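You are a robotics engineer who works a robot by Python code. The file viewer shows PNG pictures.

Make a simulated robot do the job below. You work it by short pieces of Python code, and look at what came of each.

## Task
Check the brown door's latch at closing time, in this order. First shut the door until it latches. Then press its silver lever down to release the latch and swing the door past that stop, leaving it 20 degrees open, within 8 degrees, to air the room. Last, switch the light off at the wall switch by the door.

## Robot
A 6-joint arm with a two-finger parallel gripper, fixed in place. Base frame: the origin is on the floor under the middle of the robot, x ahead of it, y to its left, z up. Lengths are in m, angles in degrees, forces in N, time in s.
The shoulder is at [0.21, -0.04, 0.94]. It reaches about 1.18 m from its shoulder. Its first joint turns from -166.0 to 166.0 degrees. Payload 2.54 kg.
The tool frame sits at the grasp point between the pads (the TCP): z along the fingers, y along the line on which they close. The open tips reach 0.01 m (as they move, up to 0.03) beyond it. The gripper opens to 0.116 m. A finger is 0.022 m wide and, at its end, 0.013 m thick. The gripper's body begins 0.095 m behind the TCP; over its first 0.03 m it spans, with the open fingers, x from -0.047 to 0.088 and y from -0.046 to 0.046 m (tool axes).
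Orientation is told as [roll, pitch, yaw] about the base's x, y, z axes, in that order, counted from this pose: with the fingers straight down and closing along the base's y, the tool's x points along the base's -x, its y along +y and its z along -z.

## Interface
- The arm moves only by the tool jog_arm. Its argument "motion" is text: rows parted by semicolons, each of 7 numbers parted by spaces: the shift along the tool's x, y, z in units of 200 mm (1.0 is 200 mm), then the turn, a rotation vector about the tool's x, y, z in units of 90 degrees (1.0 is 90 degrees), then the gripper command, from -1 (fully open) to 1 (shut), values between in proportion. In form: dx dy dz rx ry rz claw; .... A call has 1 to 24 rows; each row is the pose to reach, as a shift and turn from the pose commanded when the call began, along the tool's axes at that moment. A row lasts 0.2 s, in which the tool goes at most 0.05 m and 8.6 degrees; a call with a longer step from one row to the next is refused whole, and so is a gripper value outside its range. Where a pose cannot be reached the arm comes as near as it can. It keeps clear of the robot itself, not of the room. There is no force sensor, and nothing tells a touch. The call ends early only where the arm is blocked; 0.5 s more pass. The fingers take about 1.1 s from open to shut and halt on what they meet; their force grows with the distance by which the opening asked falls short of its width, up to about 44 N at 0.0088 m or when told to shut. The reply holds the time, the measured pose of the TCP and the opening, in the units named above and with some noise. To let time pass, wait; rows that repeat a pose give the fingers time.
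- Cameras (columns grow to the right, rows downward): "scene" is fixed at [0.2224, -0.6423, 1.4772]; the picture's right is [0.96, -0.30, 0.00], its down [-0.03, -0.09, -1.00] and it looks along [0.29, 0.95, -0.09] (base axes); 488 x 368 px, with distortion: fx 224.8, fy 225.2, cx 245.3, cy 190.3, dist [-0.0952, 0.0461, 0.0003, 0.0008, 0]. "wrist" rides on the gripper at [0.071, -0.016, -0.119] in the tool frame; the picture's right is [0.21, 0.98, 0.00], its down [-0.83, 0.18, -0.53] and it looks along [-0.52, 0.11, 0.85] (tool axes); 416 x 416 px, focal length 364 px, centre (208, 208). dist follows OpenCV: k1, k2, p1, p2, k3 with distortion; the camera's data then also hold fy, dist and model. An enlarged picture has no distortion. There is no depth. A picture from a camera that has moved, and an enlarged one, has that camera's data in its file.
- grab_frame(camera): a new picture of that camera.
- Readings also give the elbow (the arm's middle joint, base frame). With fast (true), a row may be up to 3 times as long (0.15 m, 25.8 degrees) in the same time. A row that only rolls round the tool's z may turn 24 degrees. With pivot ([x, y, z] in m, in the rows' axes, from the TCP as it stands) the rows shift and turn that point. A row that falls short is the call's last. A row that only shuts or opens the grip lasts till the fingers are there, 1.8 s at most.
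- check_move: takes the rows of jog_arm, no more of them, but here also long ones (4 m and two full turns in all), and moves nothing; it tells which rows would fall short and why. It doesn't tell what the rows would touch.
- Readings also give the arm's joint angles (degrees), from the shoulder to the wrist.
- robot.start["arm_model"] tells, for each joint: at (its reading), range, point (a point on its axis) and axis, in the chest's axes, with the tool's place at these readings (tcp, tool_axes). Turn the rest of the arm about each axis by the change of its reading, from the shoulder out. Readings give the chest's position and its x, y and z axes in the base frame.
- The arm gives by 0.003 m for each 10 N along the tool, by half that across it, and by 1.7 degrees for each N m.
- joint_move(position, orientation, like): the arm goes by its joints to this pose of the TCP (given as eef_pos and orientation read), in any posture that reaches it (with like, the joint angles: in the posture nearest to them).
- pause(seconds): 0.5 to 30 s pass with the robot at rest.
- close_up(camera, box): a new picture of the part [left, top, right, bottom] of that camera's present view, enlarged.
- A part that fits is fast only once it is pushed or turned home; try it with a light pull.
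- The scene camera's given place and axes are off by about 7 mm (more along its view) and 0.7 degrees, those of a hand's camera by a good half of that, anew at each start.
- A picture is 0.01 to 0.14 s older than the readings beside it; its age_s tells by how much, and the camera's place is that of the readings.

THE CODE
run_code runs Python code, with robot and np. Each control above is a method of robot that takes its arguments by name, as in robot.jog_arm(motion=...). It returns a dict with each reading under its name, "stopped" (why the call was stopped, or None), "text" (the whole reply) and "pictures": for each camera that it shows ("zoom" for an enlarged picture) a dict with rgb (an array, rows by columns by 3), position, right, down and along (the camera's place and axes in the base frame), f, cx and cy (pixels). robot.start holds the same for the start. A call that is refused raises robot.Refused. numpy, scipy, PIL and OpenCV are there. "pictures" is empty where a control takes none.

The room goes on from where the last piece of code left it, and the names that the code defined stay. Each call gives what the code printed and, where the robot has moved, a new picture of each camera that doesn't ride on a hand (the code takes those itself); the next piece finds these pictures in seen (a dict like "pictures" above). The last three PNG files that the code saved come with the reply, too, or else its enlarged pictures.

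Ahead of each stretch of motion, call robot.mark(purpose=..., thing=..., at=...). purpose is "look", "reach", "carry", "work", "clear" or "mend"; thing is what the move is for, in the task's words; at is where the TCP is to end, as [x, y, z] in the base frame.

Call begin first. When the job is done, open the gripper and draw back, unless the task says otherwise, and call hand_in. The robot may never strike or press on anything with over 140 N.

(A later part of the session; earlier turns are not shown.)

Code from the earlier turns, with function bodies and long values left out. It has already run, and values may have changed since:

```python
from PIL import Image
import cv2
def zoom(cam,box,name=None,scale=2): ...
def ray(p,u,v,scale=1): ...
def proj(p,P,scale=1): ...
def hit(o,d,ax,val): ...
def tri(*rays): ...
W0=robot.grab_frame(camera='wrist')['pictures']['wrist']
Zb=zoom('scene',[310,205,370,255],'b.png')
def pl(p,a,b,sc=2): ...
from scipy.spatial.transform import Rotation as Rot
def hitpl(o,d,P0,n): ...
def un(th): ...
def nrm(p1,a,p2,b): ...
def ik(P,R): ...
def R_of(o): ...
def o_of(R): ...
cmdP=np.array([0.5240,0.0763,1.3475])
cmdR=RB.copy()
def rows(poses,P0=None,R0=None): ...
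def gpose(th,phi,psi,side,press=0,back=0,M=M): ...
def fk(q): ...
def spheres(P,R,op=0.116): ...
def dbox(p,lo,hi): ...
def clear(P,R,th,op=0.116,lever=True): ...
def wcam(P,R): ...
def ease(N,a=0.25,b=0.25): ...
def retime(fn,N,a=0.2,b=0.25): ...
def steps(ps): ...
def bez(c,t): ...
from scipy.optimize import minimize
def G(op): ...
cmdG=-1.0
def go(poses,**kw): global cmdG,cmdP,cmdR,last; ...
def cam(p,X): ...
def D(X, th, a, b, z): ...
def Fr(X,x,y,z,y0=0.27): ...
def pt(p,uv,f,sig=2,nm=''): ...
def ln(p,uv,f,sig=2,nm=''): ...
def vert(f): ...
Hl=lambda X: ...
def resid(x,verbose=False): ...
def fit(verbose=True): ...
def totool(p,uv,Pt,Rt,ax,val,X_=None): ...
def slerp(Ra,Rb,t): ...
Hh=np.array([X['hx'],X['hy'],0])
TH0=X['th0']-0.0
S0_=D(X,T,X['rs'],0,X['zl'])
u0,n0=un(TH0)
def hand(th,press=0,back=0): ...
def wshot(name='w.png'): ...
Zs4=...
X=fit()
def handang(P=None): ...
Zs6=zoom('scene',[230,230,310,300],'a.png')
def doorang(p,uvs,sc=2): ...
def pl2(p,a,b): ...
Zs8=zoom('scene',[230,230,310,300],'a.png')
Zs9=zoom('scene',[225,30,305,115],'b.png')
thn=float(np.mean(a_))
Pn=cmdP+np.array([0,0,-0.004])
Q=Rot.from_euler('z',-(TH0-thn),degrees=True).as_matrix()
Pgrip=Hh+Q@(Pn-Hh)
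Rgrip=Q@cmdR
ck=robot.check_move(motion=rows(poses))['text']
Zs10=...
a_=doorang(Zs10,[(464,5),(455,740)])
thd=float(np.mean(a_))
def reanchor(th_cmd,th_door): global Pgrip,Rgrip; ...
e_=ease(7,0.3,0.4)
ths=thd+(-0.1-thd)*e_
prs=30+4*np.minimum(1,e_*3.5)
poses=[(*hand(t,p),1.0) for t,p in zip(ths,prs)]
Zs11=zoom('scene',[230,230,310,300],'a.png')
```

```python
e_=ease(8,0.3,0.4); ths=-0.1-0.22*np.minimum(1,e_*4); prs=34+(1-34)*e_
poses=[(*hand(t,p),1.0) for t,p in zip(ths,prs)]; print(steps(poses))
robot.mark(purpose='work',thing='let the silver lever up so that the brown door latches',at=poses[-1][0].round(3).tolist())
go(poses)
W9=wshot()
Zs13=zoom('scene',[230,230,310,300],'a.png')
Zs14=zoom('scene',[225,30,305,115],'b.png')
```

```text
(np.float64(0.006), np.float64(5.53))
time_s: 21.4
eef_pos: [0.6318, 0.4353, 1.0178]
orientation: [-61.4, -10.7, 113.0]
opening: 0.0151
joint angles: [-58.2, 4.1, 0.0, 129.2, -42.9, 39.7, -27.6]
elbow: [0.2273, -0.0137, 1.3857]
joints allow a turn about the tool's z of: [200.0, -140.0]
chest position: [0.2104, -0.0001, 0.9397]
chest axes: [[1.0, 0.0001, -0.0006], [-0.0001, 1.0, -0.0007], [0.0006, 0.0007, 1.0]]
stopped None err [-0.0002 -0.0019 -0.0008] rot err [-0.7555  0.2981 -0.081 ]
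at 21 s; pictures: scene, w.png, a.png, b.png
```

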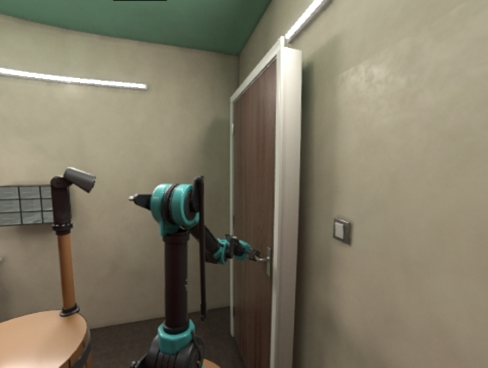

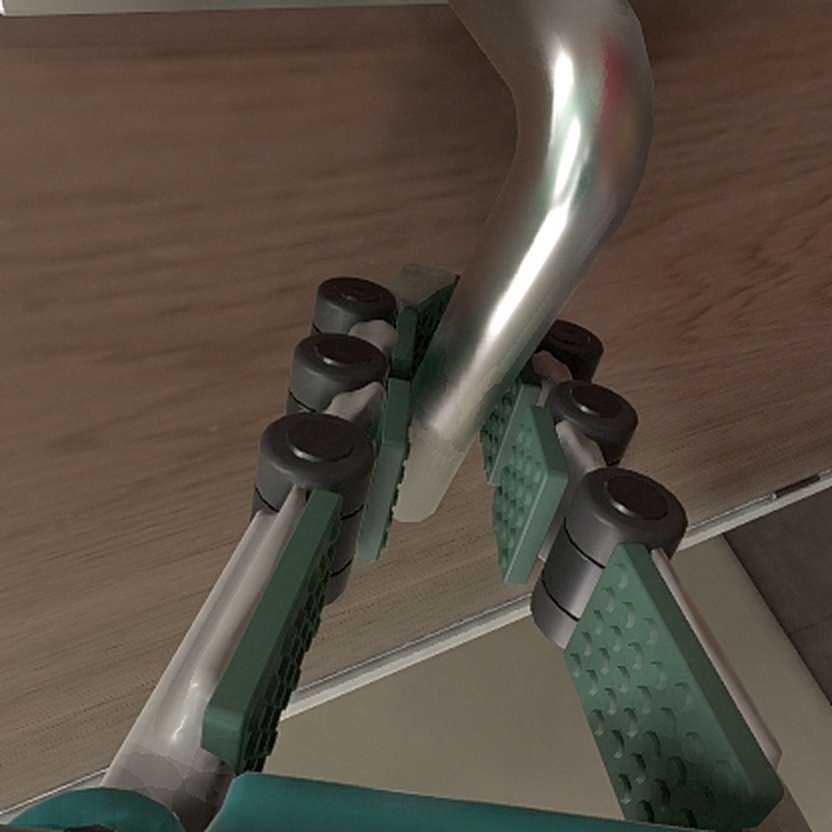

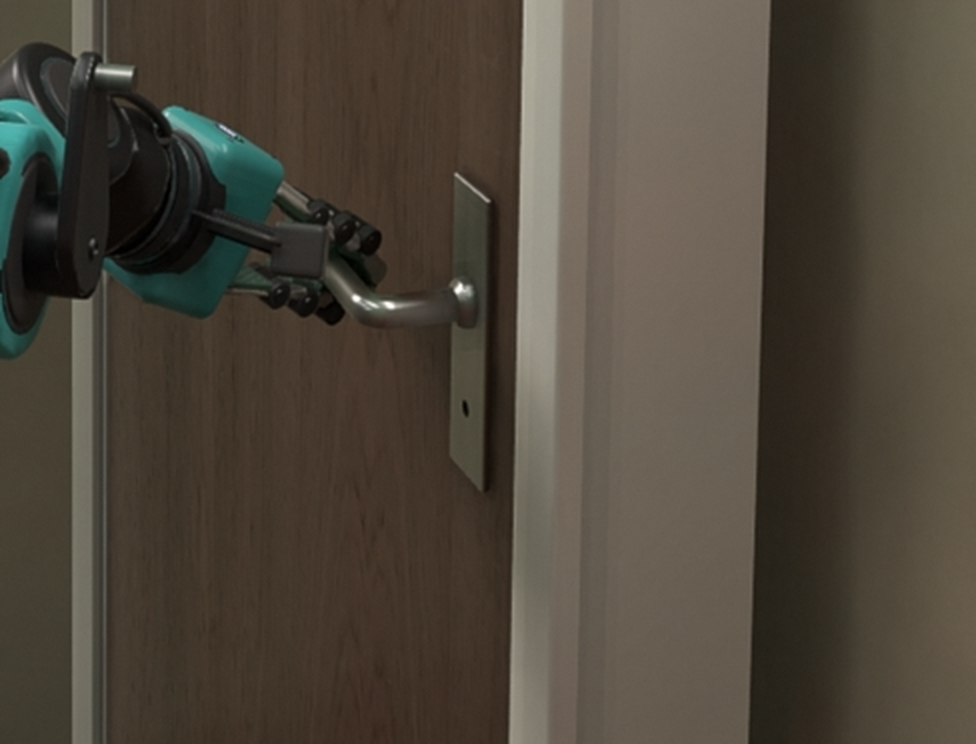

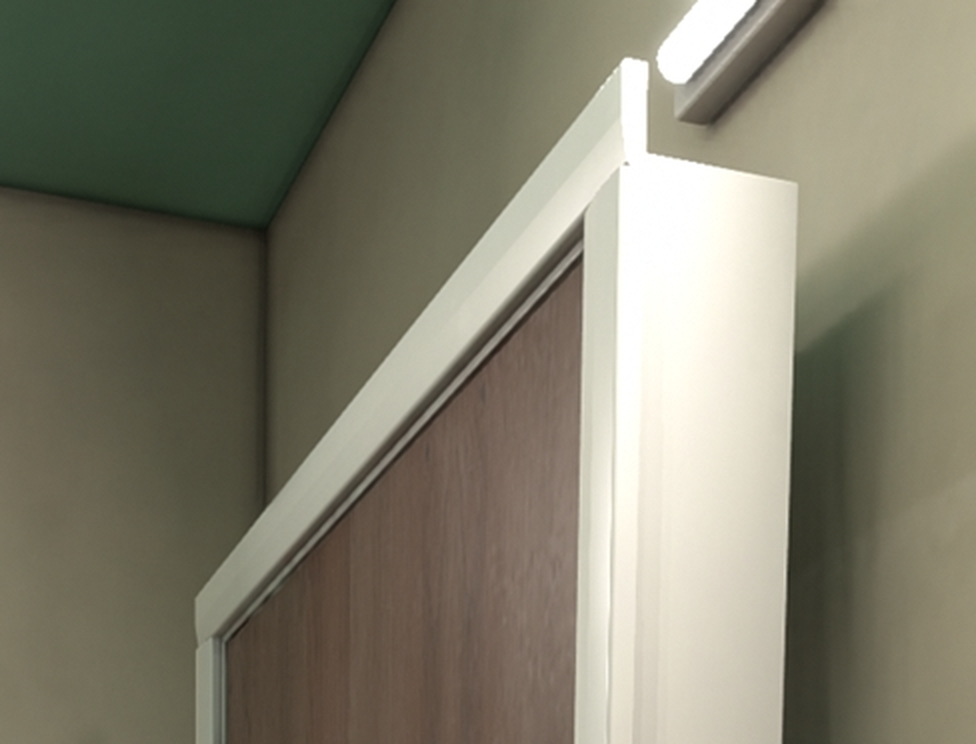

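```python
e_=ease(4,0.3,0.4); ths=-0.32+(0.5+0.32)*e_
poses=[(*hand(t,1),1.0) for t in ths]; print(steps(poses))
robot.mark(purpose='work',thing="try the brown door's latch with a light pull",at=poses[-1][0].round(3).tolist())
go(poses)
W10=wshot()
Zs15=zoom('scene',[230,230,310,300],'a.png')
Zs16=zoom('scene',[225,30,305,115],'b.png')
def shift(pa,pb,box):
    l,t,r_,b=[v//2 for v in box]; A=cv2.cvtColor(pa['rgb'],cv2.COLOR_RGB2GRAY).astype('float32'); B_=cv2.cvtColor(pb['rgb'],cv2.COLOR_RGB2GRAY).astype('float32')
    A=cv2.resize(A,None,fx=4,fy=4,interpolation=cv2.INTER_CUBIC); B_=cv2.resize(B_,None,fx=4,fy=4,interpolation=cv2.INTER_CUBIC)
    m=cv2.matchTemplate(B_,A[4*t:4*b,4*l:4*r_],cv2.TM_CCOEFF_NORMED); _,v,_,loc=cv2.minMaxLoc(m); return (loc[0]-4*l)/2,(loc[1]-4*t)/2,round(v,2)
bx=[444,160,500,260]
for nm,p_ in [('3.1',Zs4),('blocked',Zs6),('2.2',Zs8),('home',Zs11),('now',Zs15)]: print(nm,shift(Zs13,p_,bx))
```

```text
(np.float64(0.0031), np.float64(0.27))
time_s: 22.2
eef_pos: [0.6299, 0.4375, 1.0193]
orientation: [-61.7, -10.8, 112.6]
opening: 0.0151
joint angles: [-58.7, 4.1, 0.0, 129.3, -43.9, 40.2, -26.2]
elbow: [0.2273, -0.0137, 1.3857]
joints allow a turn about the tool's z of: [190.0, -140.0]
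chest position: [0.2109, -0.0001, 0.9397]
chest axes: [[1.0, -0.0003, -0.0011], [0.0003, 1.0, -0.0003], [0.0011, 0.0003, 1.0]]
stopped None err [ 0.0072 -0.0004  0.0007] rot err [-0.5472  0.0722  0.2821]
3.1 (-79.5, 6.5, 0.8)
blocked (-34.0, 3.5, 0.93)
2.2 (-57.5, 5.0, 0.87)
home (-4.0, 0.5, 0.96)
now (-4.0, 0.0, 0.99)
at 22 s; pictures: scene, w.png, a.png, b.png
```

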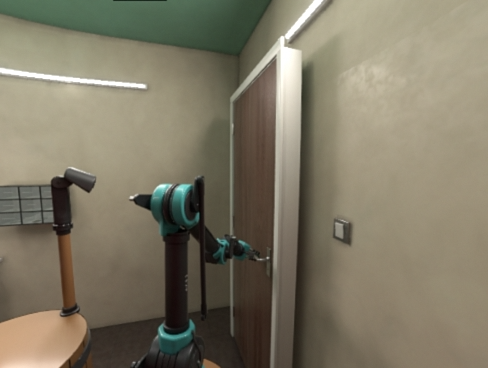

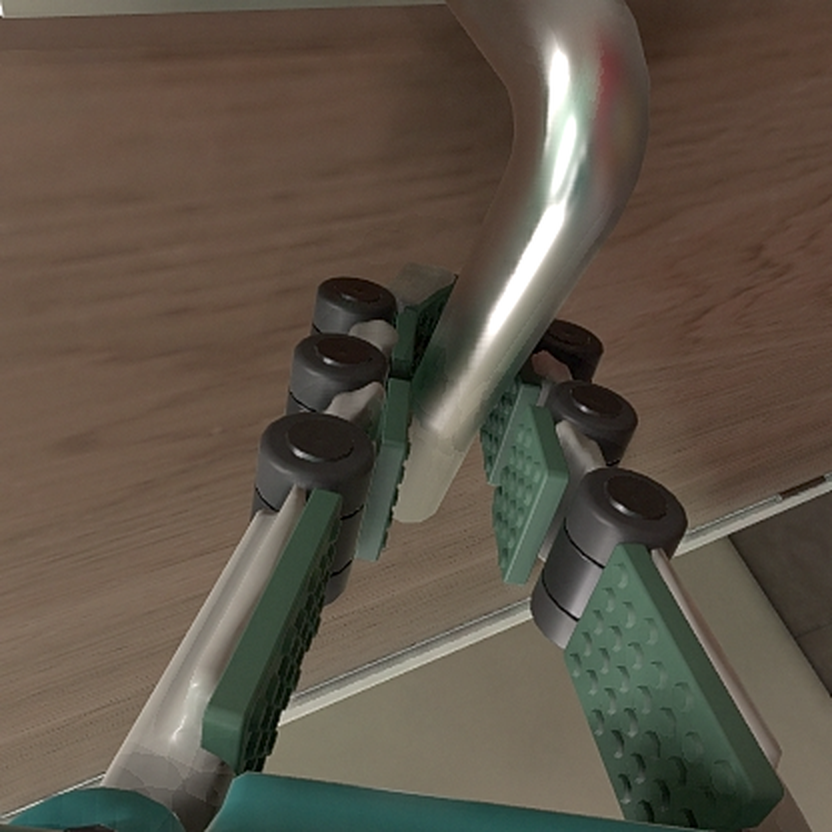

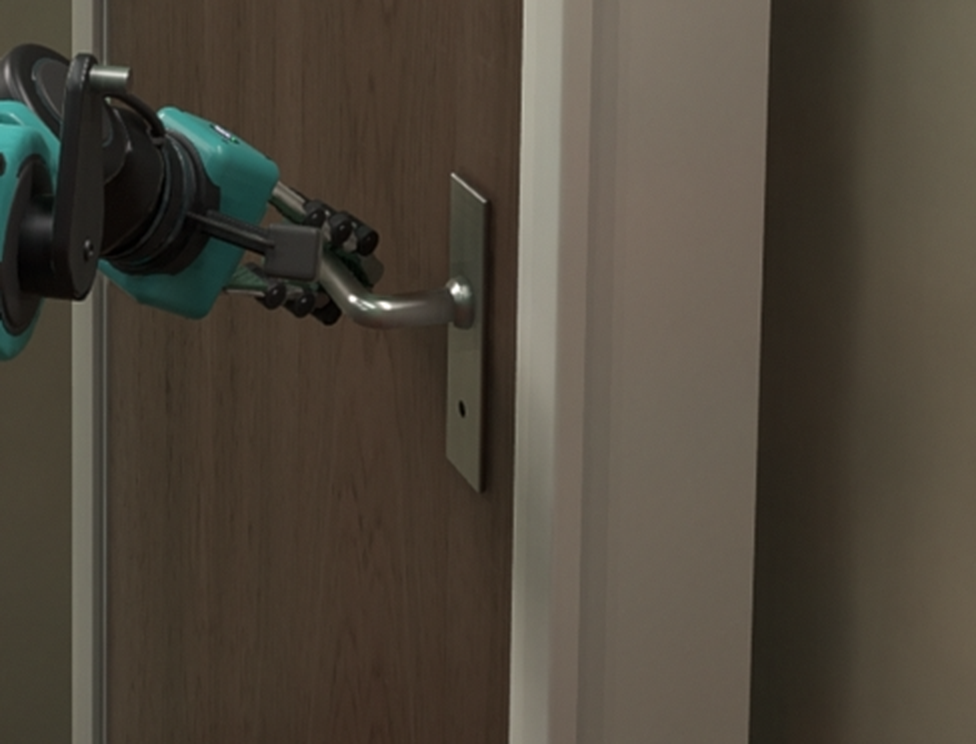

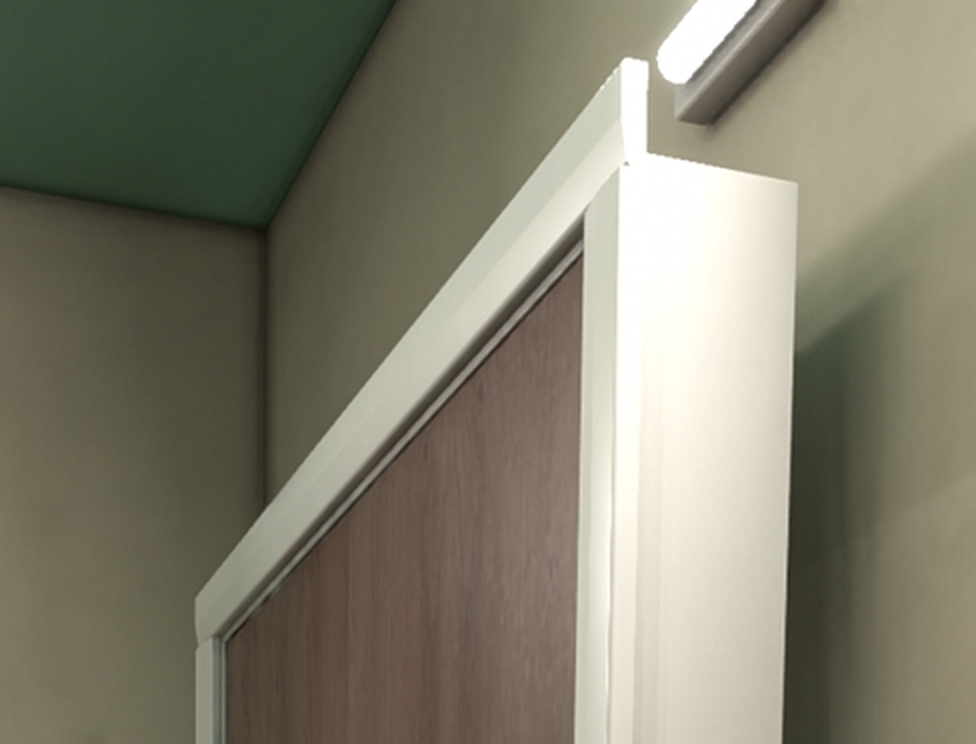

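```python
poses=[(*hand(t,1),1.0) for t in (0.25,-0.05,-0.2)]+[(*hand(-0.2,p),1.0) for p in 1+34*ease(8,0.3,0.35)]; print(steps(poses))
robot.mark(purpose='work',thing='press the silver lever down to release the latch',at=poses[-1][0].round(3).tolist())
go(poses)
W11=wshot()
Zs17=zoom('scene',[230,230,310,300],'a.png')
print(shift(Zs13,Zs17,bx))
```

```text
(np.float64(0.0061), np.float64(5.56))
time_s: 25.0
eef_pos: [0.6308, 0.4245, 0.9833]
orientation: [-48.7, 20.0, 113.9]
opening: 0.0147
joint angles: [-62.5, 10.8, 0.0, 127.5, -46.2, 63.5, -49.1]
elbow: [0.2478, 0.0341, 1.3757]
joints allow a turn about the tool's z of: [220.0, -120.0]
chest position: [0.2095, 0.0005, 0.9399]
chest axes: [[1.0, 0.0, -0.0005], [0.0, 1.0, -0.0007], [0.0005, 0.0007, 1.0]]
stopped None err [ 0.0001 -0.0023 -0.0001] rot err [ 0.1   -0.056 -0.208]
(-1.0, 0.5, 0.95)
at 25 s; pictures: scene, w.png, a.png
```

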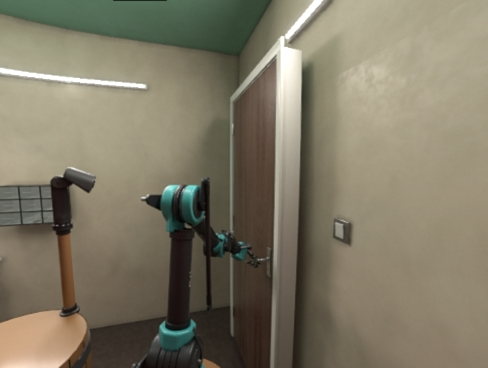

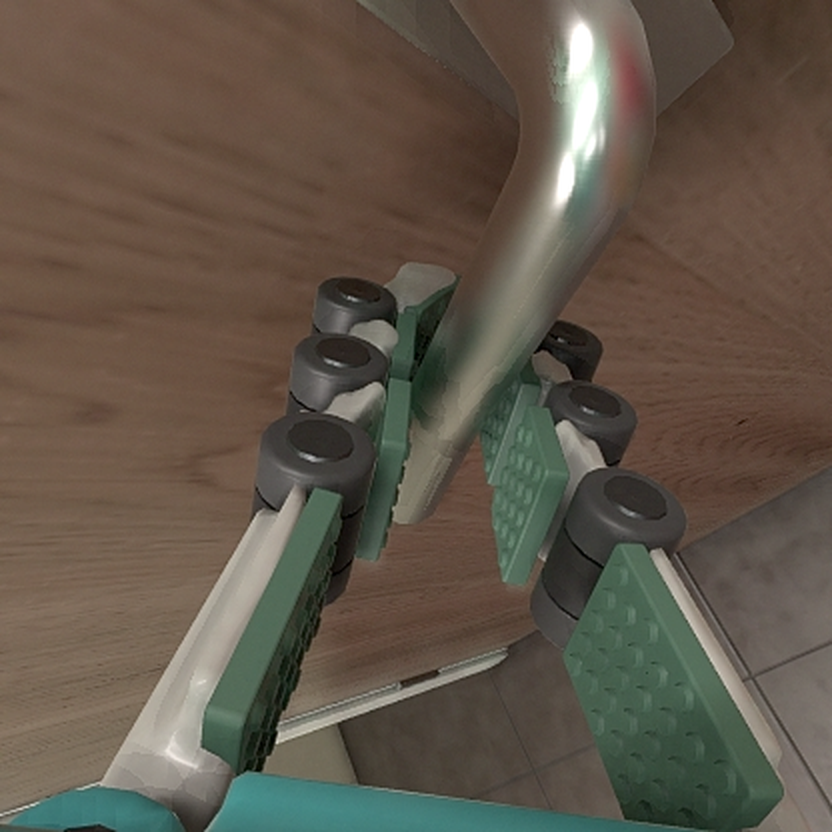

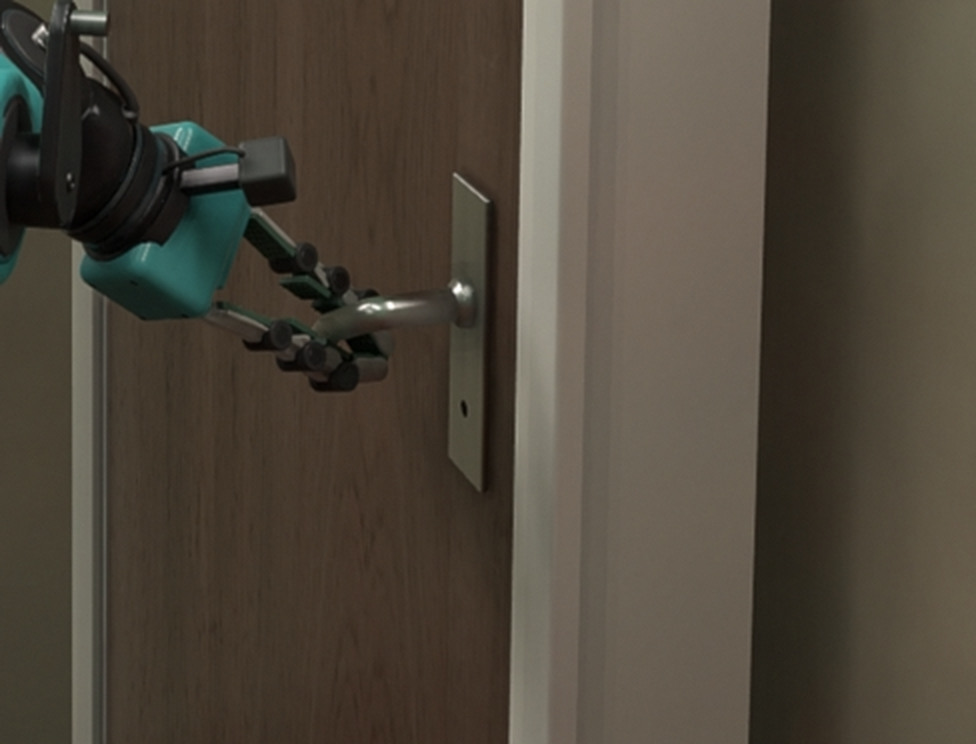

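```python
ths=-0.2+20.1*ease(17,0.45,0.35)
def sm(x): x=np.clip(x,0,1); return x*x*(3-2*x)
prs=35-34*sm((ths-4.5)/15.0)
poses=[(*hand(t,p),1.0) for t,p in zip(ths,prs)]; print(steps(poses),ths.round(1),prs.round(0))
ck=robot.check_move(motion=rows(poses))['text']; print(ck)
if ck.startswith('every') and steps(poses)[1]<8.5:
    robot.mark(purpose='work',thing='swing the brown door to 20 degrees open',at=poses[-1][0].round(3).tolist())
    go(poses)
    W12=wshot()
    Zs18=zoom('scene',[180,220,270,300],'a.png')
    Zs19=zoom('scene',[195,30,305,125],'b.png')
```

```text
(np.float64(0.0202), np.float64(5.84)) [-0.   0.5  1.3  2.4  3.7  5.2  6.8  8.5 10.2 11.8 13.5 15.2 16.7 18.
 19.  19.7 19.9] [35. 35. 35. 35. 35. 35. 33. 29. 24. 19. 13.  8.  4.  2.  1.  1.  1.]
every row is in reach
time_s: 28.7
eef_pos: [0.4097, 0.4914, 1.0184]
orientation: [-61.7, -10.8, 92.8]
opening: 0.0147
joint angles: [-91.8, 11.2, 0.0, 128.0, -62.1, 84.0, 9.2]
elbow: [0.2096, 0.0466, 1.3779]
joints allow a turn about the tool's z of: [160.0, -180.0]
chest position: [0.2107, 0.0015, 0.9372]
chest axes: [[1.0, 0.0, -0.0006], [0.0, 1.0, -0.0015], [0.0006, 0.0015, 1.0]]
stopped None err [-0.     -0.0005 -0.0002] rot err [-0.4913  0.2516 -0.1179]
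at 29 s; pictures: scene, w.png, a.png, b.png
```

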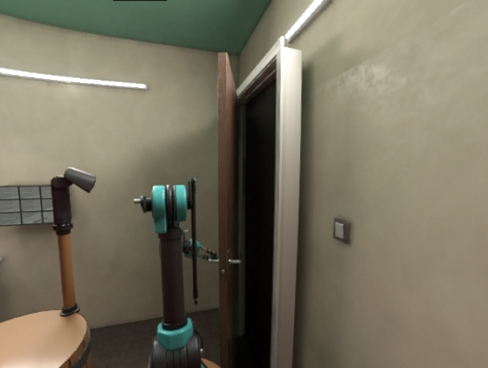

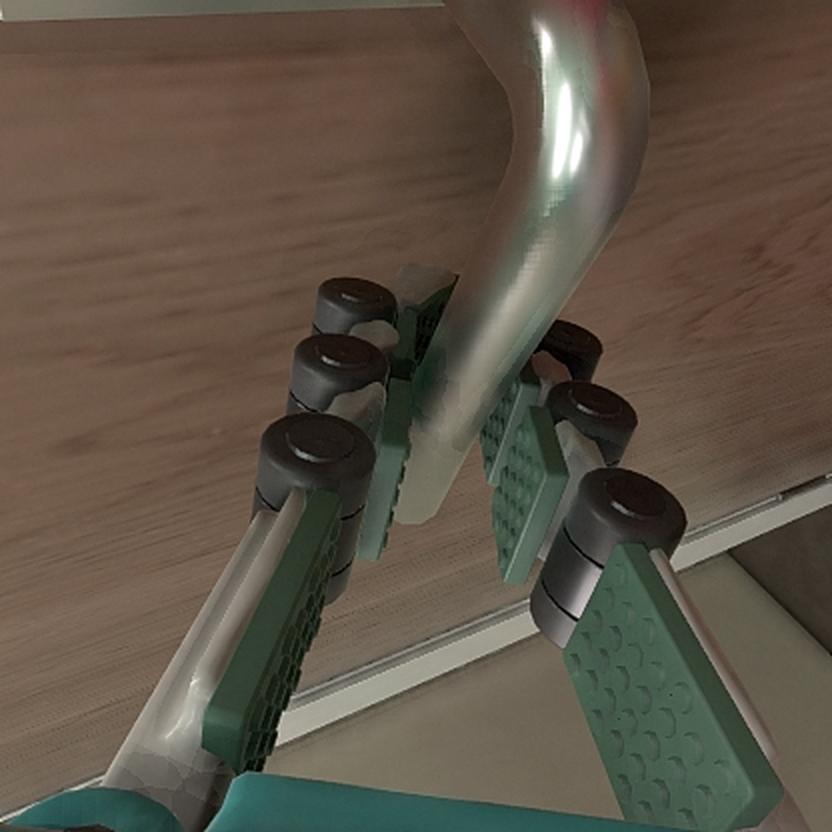

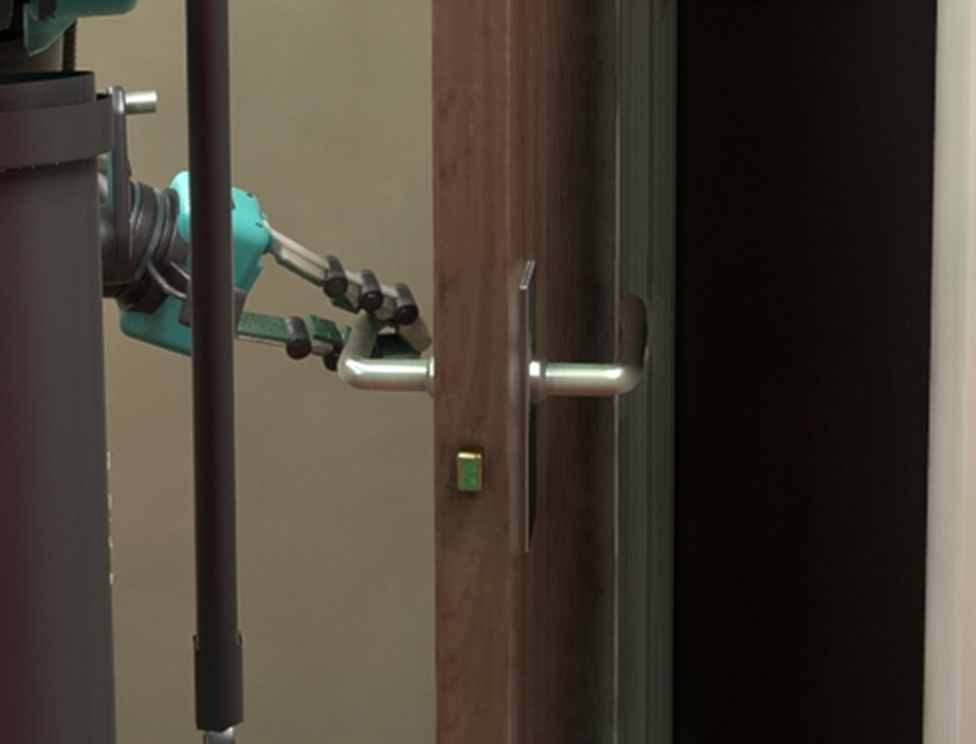

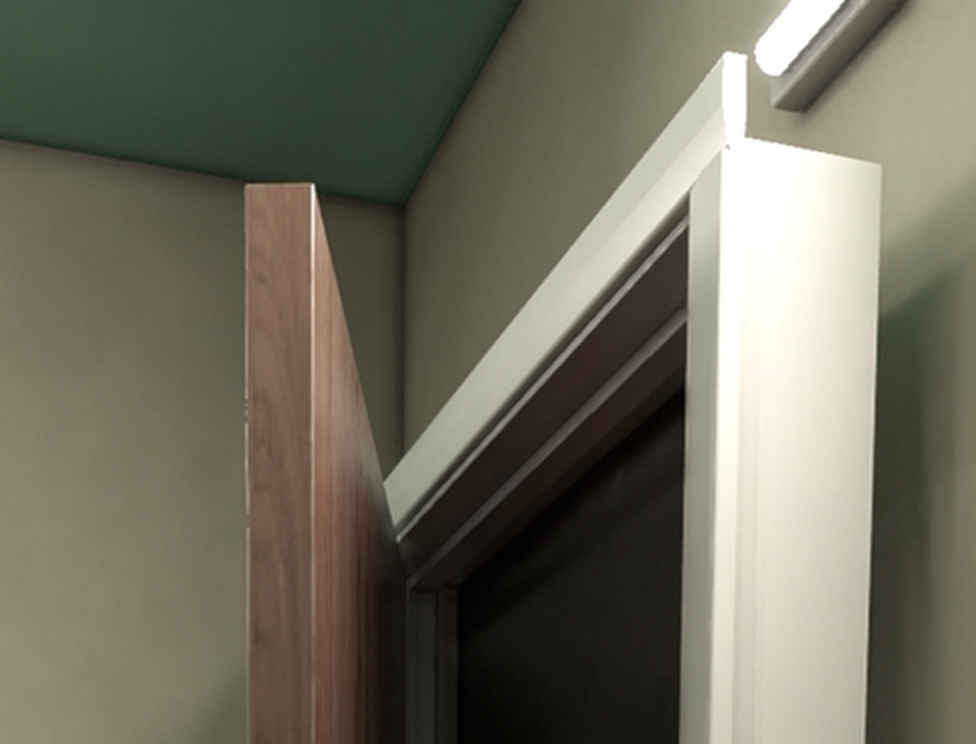

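```python
print(doorang(Zs19,[(246,184)]),doorang(Zs18,[(432,5),(437,740)]),pl2(Zs19,(314,184),(408,578)))
robot.mark(purpose='clear',thing="the brown door's silver lever",at=hand(19.9,1,0.08)[0].round(3).tolist())
go([(cmdP,cmdR,G(0.046))])
W13=wshot()
Zs20=zoom('scene',[180,220,270,300],'a.png')
# rocker geometry
cb=cam(Zb,X); c0=cam(W0,X)
A_,e1=tri(ray(c0,307,723,2),ray(cb,414,454,2)); B_,e2=tri(ray(c0,230,713,2),ray(cb,528,499,2)); print(A_,B_,e1,e2)
for uv,y_ in [((403,261),A_[1]),((413,350),A_[1]),((520,298),B_[1]),((529,390),B_[1]),((534,292),B_[1])]: print(uv,hit(*ray(cb,*uv,2),1,y_))
```

```text
[20.03] [20.03, 19.99] 20.15
time_s: 29.6
eef_pos: [0.4086, 0.4897, 1.0184]
orientation: [-61.9, -11.2, 92.8]
opening: 0.0464
joint angles: [-91.9, 11.1, 0.0, 128.0, -62.3, 84.0, 9.6]
elbow: [0.2088, 0.0435, 1.3784]
joints allow a turn about the tool's z of: [160.0, -180.0]
chest position: [0.2106, 0.001, 0.9372]
chest axes: [[1.0, 0.0, -0.0005], [0.0, 1.0, -0.001], [0.0005, 0.001, 1.0]]
stopped None err [-0.0011 -0.0022 -0.0002] rot err [-0.0819  0.0757 -0.1559]
[0.8345 0.0733 1.2132] [0.8345 0.03   1.2138] [8.188447700948832e-05, 8.18844770097972e-05] [0.00017883702588293595, 0.00017883702588276953]
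(403, 261) [0.828  0.0733 1.2679]
(413, 350) [0.8327 0.0733 1.2427]
(520, 298) [0.8289 0.03   1.2683]
(529, 390) [0.8332 0.03   1.2434]
(534, 292) [0.8333 0.03   1.2695]
at 30 s; pictures: scene, w.png, a.png
```

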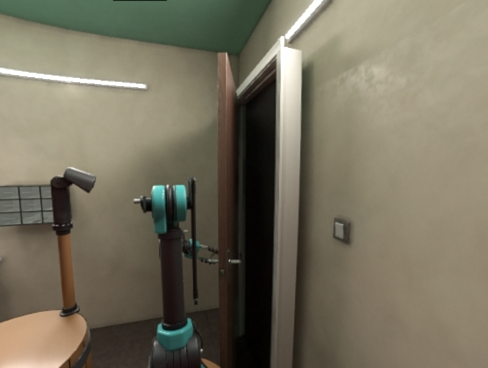

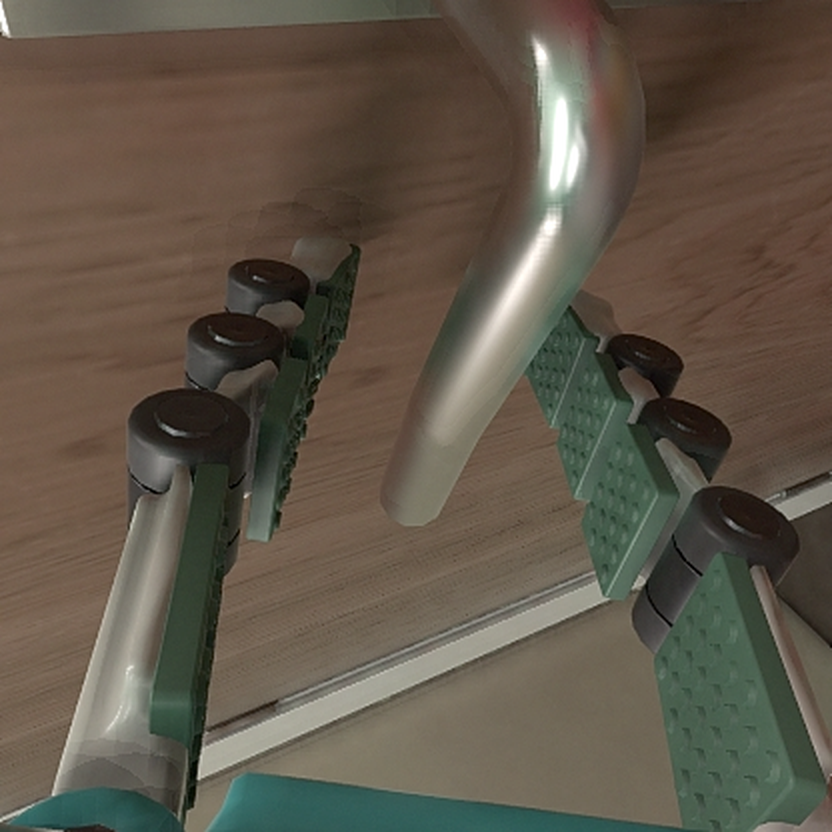

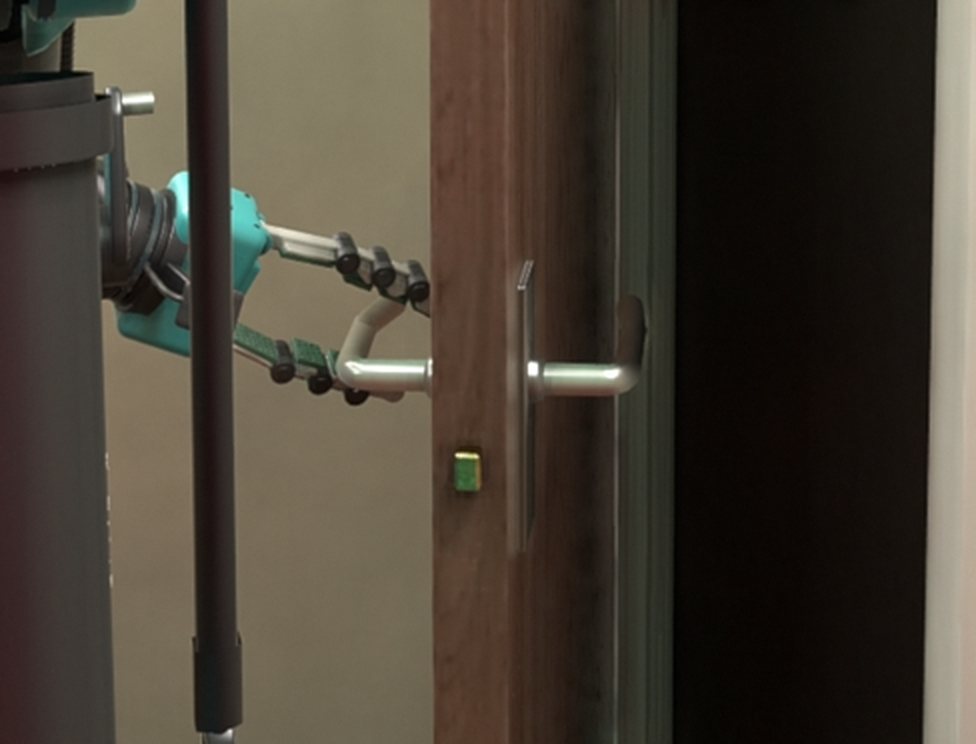

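```python
def clear(P,R,th,op=0.116,lever=True):
    u,n=un(th); best={}
    for nm,c,r in spheres(P,R,op):
        l=np.array([(c-Hh)@u,(c-Hh)@n-X['e'],c[2]])
        ds={'door':dbox(l,[-0.787,0,0],[0,0.04,2]),'frame':dbox(c,[0.663,0.25,0],[0.85,0.32,2.1]),'wall':0.828-c[0]}
        if lever: ds['lever']=min(dbox(l,[-0.712,-0.055,1.018],[-0.60,-0.055,1.018]),dbox(l,[-0.712,-0.055,1.018],[-0.712,0.095,1.018]),dbox(l,[-0.712,0.095,1.018],[-0.60,0.095,1.018]))-0.009
        for k,d in ds.items():
            if k not in best or d-r<best[k][0]: best[k]=(round(float(d-r),3),nm)
    return best
from math import comb
def bezn(c,t): N=len(c)-1; return sum(comb(N,i)*(1-t)**(N-i)*t**i*c[i] for i in range(N+1))
Rs=R_of([0,-62,0]); print(Rs)
Ppre=np.array([0.755,0.0517,1.268])
q0=ik(cmdP,cmdR); q1=ik(cmdP-0.11*cmdR[:,2],cmdR); qe=ik(Ppre,Rs); qe1=ik(Ppre-np.array([0.09,0,-0.01]),Rs); print(q0,q1,qe1,qe)
def mk(v): return np.array([q0,q1,v[:6],v[6:],qe1,qe])
ts=np.linspace(0,1,41)
def cost(v):
    c=mk(v); Qs=np.array([bezn(c,t) for t in ts]); F=[fk(q) for q in Qs]; J=0
    for A,B_ in zip(F,F[1:]):
        J+=(np.linalg.norm(A[0]-B_[0])/0.05)**2+0.5*(np.degrees(Rot.from_matrix(A[1].T@B_[1]).magnitude())/8.6)**2
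    J+=0.3*np.sum((np.diff(Qs,axis=0)/8)**2)
    for t,f,q in zip(ts,F,Qs):
        need=0.06*min(1,t/0.2); best=1
        u,n=un(20.1)
        for nm,cc,r in spheres(f[0],f[1],0.046 if t<0.3 else 0.01):
            l=np.array([(cc-Hh)@u,(cc-Hh)@n-X['e'],cc[2]]); best=min(best,dbox(l,[-0.787,0,0],[0,0.04,2])-r)
        J+=3000*max(0,need-best)**2+0.02*max(0,q[2]-q[1]-130)**2
    return J
v0=np.array([-105,-20,110,-50,85,15, -45,-25,90,-10,60,5.])
res=minimize(cost,v0,method='L-BFGS-B',options=dict(maxiter=25,eps=1e-2)); print(res.x.round(0),res.fun)
cS=mk(res.x)
ps,L=retime(lambda t:fk(bezn(cS,t))[:2],24,a=0.22,b=0.25); print(L,steps(ps))
for P,R in ps: print(P,ik(P,R).round(0),clear(P,R,20.1,0.046), (cmdR.T@(P-cmdP))[1].round(3))
```

```text
[[-0.4695  0.      0.8829]
 [ 0.      1.      0.    ]
 [-0.8829  0.     -0.4695]]
[-91.7355  11.4276 128.2345 -62.3837  83.633    9.4089] [-103.0023    7.0625  120.2898  -62.5086   93.6288   14.6157] [-21.0168 -31.4766  79.2317 -33.9999  34.4915  39.2958] [-15.5889 -20.103   86.3085 -26.8127  31.7374  30.7221]
[-133.  -49.   99.  -26.  104.   70.  -65.  -35.   89.  -75.   78.   15.] 11.156808473302224
15.48058055115765 (np.float64(0.0389), np.float64(5.53))
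[0.4045 0.4915 1.021 ] [-92.  11. 128. -62.  84.  10.] {'door': (0.021, 'fing'), 'frame': (0.279, 'fing'), 'wall': (0.391, 'fing'), 'lever': (0.004, 'fing')} 0.0
[0.3895 0.4876 1.0275] [-94.  10. 127. -62.  85.  11.] {'door': (0.033, 'fing'), 'frame': (0.289, 'fing'), 'wall': (0.406, 'fing'), 'lever': (0.007, 'fing')} 0.001
[0.3677 0.4763 1.0367] [-96.   8. 125. -61.  87.  13.] {'door': (0.049, 'fing'), 'frame': (0.301, 'fing'), 'wall': (0.427, 'fing'), 'lever': (0.018, 'fing')} 0.002
[0.3439 0.4556 1.0476] [-99.   4. 122. -59.  89.  17.] {'door': (0.063, 'fing'), 'frame': (0.312, 'fing'), 'wall': (0.45, 'fing'), 'lever': (0.033, 'fing')} 0.001
[0.324  0.4257 1.0589] [-102.   -1.  119.  -57.   90.   21.] {'door': (0.071, 'fing'), 'frame': (0.319, 'fing'), 'wall': (0.469, 'fing'), 'lever': (0.05, 'fing')} -0.004
[0.3138 0.3899 1.0695] [-103.   -7.  116.  -55.   91.   26.] {'door': (0.067, 'fing'), 'frame': (0.319, 'fing'), 'wall': (0.475, 'elbow'), 'lever': (0.072, 'fing')} -0.013
[0.3163 0.3525 1.079 ] [-103.  -14.  111.  -53.   91.   30.] {'door': (0.056, 'fing'), 'frame': (0.311, 'fing'), 'wall': (0.464, 'elbow'), 'lever': (0.092, 'fing')} -0.028
[0.3318 0.3181 1.0878] [-101.  -20.  107.  -51.   90.   33.] {'door': (0.054, 'fing'), 'frame': (0.295, 'fing'), 'wall': (0.458, 'elbow'), 'lever': (0.109, 'fing')} -0.048
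[0.3569 0.2901 1.0971] [-97. -25. 103. -50.  88.  36.] {'door': (0.064, 'fing'), 'frame': (0.27, 'fing'), 'wall': (0.435, 'fing'), 'lever': (0.125, 'fing')} -0.073
[0.387  0.268  1.1078] [-92. -28. 100. -50.  85.  36.] {'door': (0.057, 'fing'), 'frame': (0.241, 'fing'), 'wall': (0.406, 'fing'), 'lever': (0.137, 'fing')} -0.1
[0.419  0.2496 1.12  ] [-85. -30.  97. -49.  81.  36.] {'door': (0.06, 'fing'), 'frame': (0.211, 'fing'), 'wall': (0.375, 'fing'), 'lever': (0.147, 'fing')} -0.128
[0.4515 0.2328 1.1334] [-78. -32.  94. -49.  76.  36.] {'door': (0.066, 'fing'), 'frame': (0.182, 'fing'), 'wall': (0.344, 'fing'), 'lever': (0.157, 'fing')} -0.158
[0.4837 0.2164 1.1477] [-71. -33.  92. -48.  72.  36.] {'door': (0.082, 'fing'), 'frame': (0.157, 'fing'), 'wall': (0.313, 'fing'), 'lever': (0.167, 'fing')} -0.188
[0.5154 0.1996 1.1626] [-63. -33.  90. -47.  67.  35.] {'door': (0.088, 'body'), 'frame': (0.137, 'fing'), 'wall': (0.282, 'fing'), 'lever': (0.184, 'fing')} -0.219
[0.5465 0.1819 1.178 ] [-56. -32.  88. -46.  62.  34.] {'door': (0.101, 'body'), 'frame': (0.117, 'fing'), 'wall': (0.253, 'fing'), 'lever': (0.207, 'fing')} -0.249
[0.5768 0.1632 1.1935] [-49. -32.  87. -45.  57.  34.] {'door': (0.118, 'W'), 'frame': (0.095, 'fing'), 'wall': (0.224, 'fing'), 'lever': (0.235, 'fing')} -0.28
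[0.6065 0.1435 1.2091] [-42. -31.  86. -43.  52.  33.] {'door': (0.128, 'W'), 'frame': (0.085, 'fing'), 'wall': (0.196, 'fing'), 'lever': (0.267, 'fing')} -0.311
[0.6356 0.123  1.2247] [-36. -29.  85. -40.  47.  33.] {'door': (0.143, 'W'), 'frame': (0.089, 'fing'), 'wall': (0.169, 'fing'), 'lever': (0.301, 'fing')} -0.341
[0.6641 0.1021 1.2399] [-30. -28.  84. -37.  43.  33.] {'door': (0.163, 'W'), 'frame': (0.105, 'fing'), 'wall': (0.142, 'fing'), 'lever': (0.337, 'fing')} -0.371
[0.691  0.0826 1.2533] [-24. -26.  84. -34.  38.  33.] {'door': (0.184, 'W'), 'frame': (0.124, 'fing'), 'wall': (0.116, 'fing'), 'lever': (0.358, 'cam')} -0.398
[0.7154 0.0668 1.2632] [-20. -24.  84. -31.  35.  33.] {'door': (0.203, 'W'), 'frame': (0.137, 'body'), 'wall': (0.093, 'fing'), 'lever': (0.371, 'cam')} -0.421
[0.736  0.0565 1.2682] [-17. -22.  85. -29.  33.  32.] {'door': (0.207, 'F'), 'frame': (0.142, 'body'), 'wall': (0.073, 'fing'), 'lever': (0.381, 'cam')} -0.437
[0.7501 0.0524 1.2686] [-16. -21.  86. -27.  32.  31.] {'door': (0.208, 'F'), 'frame': (0.144, 'body'), 'wall': (0.059, 'fing'), 'lever': (0.385, 'cam')} -0.444
[0.755  0.0517 1.268 ] [-16. -20.  86. -27.  32.  31.] {'door': (0.208, 'F'), 'frame': (0.144, 'body'), 'wall': (0.055, 'fing'), 'lever': (0.386, 'cam')} -0.446
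at 30 s; pictures: none, as the robot has not moved
```

```python
gs=np.interp(np.arange(24),[4,11],[cmdG,1.0])
poses=[(P,R,g) for (P,R),g in zip(ps,gs)]
ck=robot.check_move(motion=rows(poses))['text']; print(ck)
if ck.startswith('every'):
    robot.mark(purpose='reach',thing='the wall switch by the door',at=[0.8,0.052,1.263])
    go(poses)
    W14=wshot()
    Zs21=zoom('scene',[300,195,370,255],'a.png')
    Zs22=zoom('scene',[195,30,305,125],'b.png')
```

```text
every row is in reach
time_s: 35.6
eef_pos: [0.7541, 0.0527, 1.2701]
orientation: [-0.4, -62.0, 0.4]
opening: 0.0
joint angles: [-15.8, -20.2, 0.0, 86.1, -27.4, 31.9, 31.2]
elbow: [0.0605, -0.0812, 1.3579]
joints allow a turn about the tool's z of: [140.0, -200.0]
chest position: [0.2113, 0.0003, 0.9392]
chest axes: [[1.0, 0.0, -0.0006], [0.0, 1.0, 0.0001], [0.0006, -0.0001, 1.0]]
stopped None err [-0.0009  0.001   0.0021] rot err [-0.1878 -0.0007  0.0468]
at 36 s; pictures: scene, w.png, a.png, b.png
```

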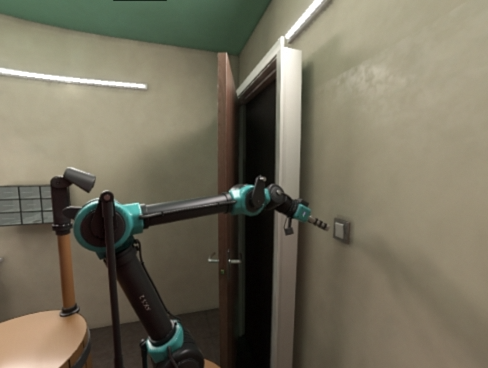

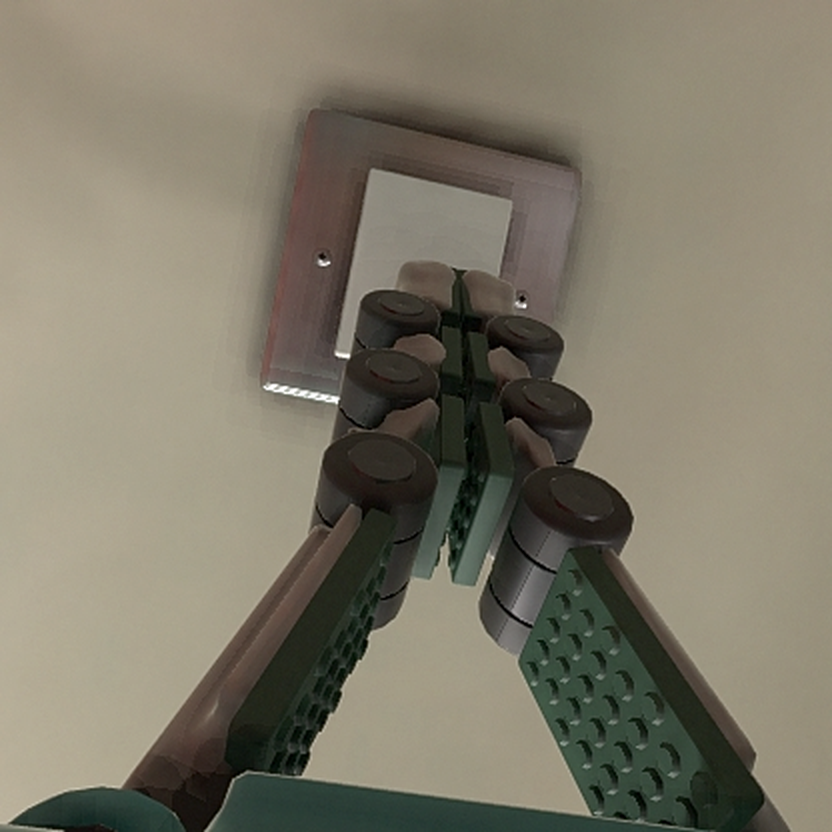

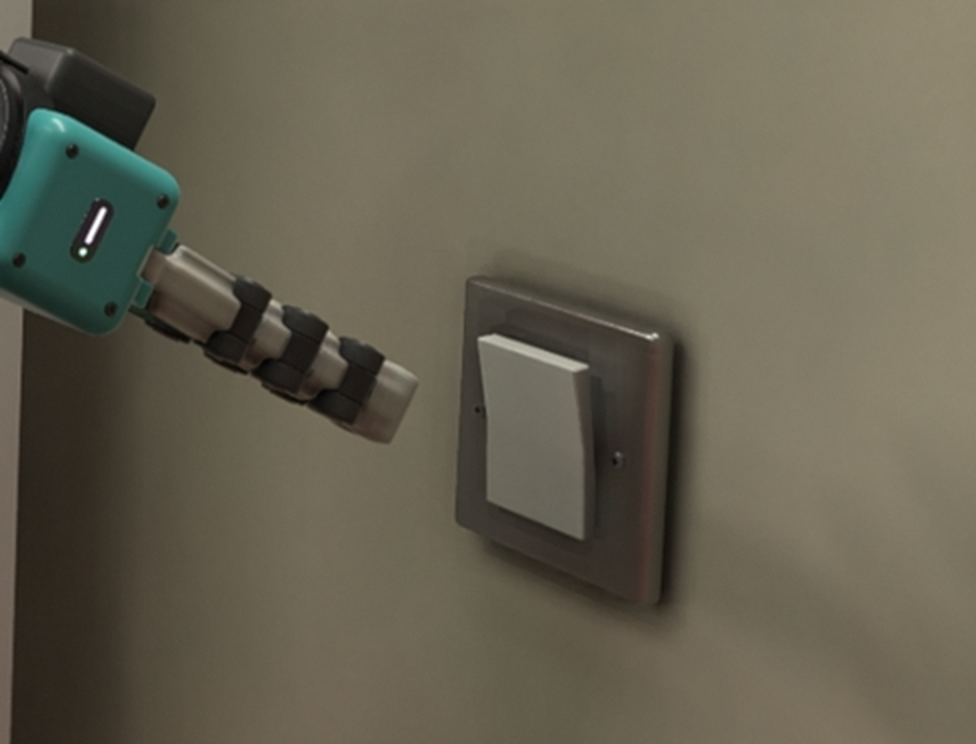

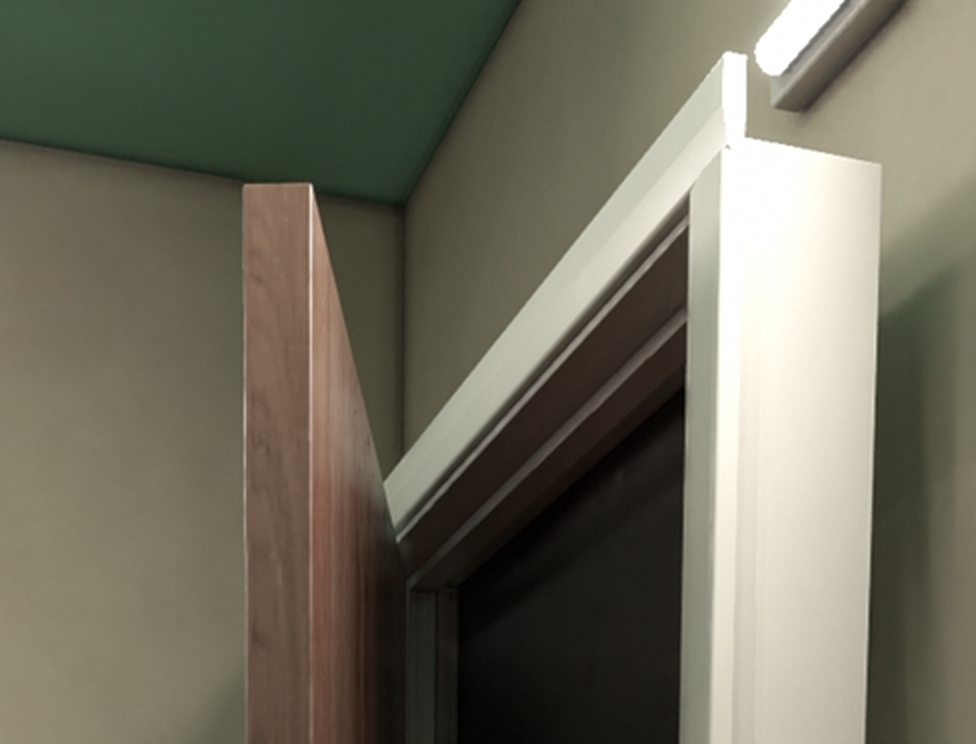

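```python
cw=cam(W14,X); cs=cam(Zs21,X); Pm=np.array(last['eef_pos']); Rm=R_of(last['orientation'])
for nm,a,b in [('low -y',(371,169),(583,539)),('low +y',(512,200),(487,500)),('top -y',(335,352),(574,374)),('screw -y',(323,259),(617,460)),('screw +y',(522,299),(478,410)),('tip low -y',(401,263),(389,443))]:
    P,e=tri(ray(cw,*a,2),ray(cs,*b,2)); print(nm,P,np.round(e,4),Rm.T@(P-Pm))
for uv in [(418,378),(389,443)]:
    P=hit(*ray(cs,*uv,2),1,Pm[1]-0.011); print(P,P-Pm,Rm.T@(P-Pm))
```

```text
low -y [0.8347 0.03   1.2146] [0.0007 0.0007] [ 0.0113 -0.0226  0.0973]
low +y [0.8335 0.0722 1.2147] [0.0006 0.0006] [0.0116 0.0196 0.0961]
top -y [0.8275 0.0296 1.2683] [0.001 0.001] [-0.0327 -0.0232  0.0656]
screw -y [0.8378 0.0209 1.2423] [0.0007 0.0007] [-0.0146 -0.0317  0.087 ]
screw +y [0.8361 0.0816 1.2421] [0.0005 0.0005] [-0.0139  0.0289  0.0855]
tip low -y [0.769  0.0408 1.2478] [0.0008 0.0008] [ 0.0127 -0.0118  0.0237]
[0.7795 0.0417 1.2665] [ 0.0254 -0.011  -0.0036] [-0.0087 -0.011   0.0241]
[0.7698 0.0417 1.2467] [ 0.0157 -0.011  -0.0234] [ 0.0134 -0.0109  0.0248]
at 36 s; pictures: none, as the robot has not moved
```

```python
Pp=np.array([0.810,0.0505,1.2622]); Pa=cmdP.copy()
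ctrl=np.array([Pa,Pa+[0.015,-0.001,-0.005],Pp-[0.025,0,0],Pp])
ps,L=retime(lambda t:(bez(ctrl,t),Rs),7,a=0.2,b=0.65); print([p[0] for p in ps])
robot.mark(purpose='work',thing='switch the light off at the wall switch',at=Pp.round(3).tolist())
go([(P,R,1.0) for P,R in ps])
W15=wshot()
Zs23=zoom('scene',[300,195,370,255],'a.png')
```

```text
[array([0.7606, 0.0514, 1.2663]), array([0.7717, 0.0509, 1.2641]), array([0.783 , 0.0507, 1.2629]), array([0.7937, 0.0505, 1.2624]), array([0.8024, 0.0505, 1.2622]), array([0.808 , 0.0505, 1.2622]), array([0.81  , 0.0505, 1.2622])]
time_s: 37.2
eef_pos: [0.804, 0.0513, 1.262]
orientation: [-0.4, -61.7, 0.4]
opening: 0.0
joint angles: [-13.6, -13.6, 0.0, 89.1, -23.9, 31.2, 27.1]
elbow: [0.1097, -0.0663, 1.374]
joints allow a turn about the tool's z of: [140.0, -200.0]
chest position: [0.2108, 0.0004, 0.9393]
chest axes: [[1.0, 0.0, -0.0001], [0.0, 1.0, 0.0], [0.0001, 0.0, 1.0]]
stopped None err [-0.006   0.0008 -0.0002] rot err [-0.1898  0.2993  0.0473]
at 37 s; pictures: scene, w.png, a.png
```

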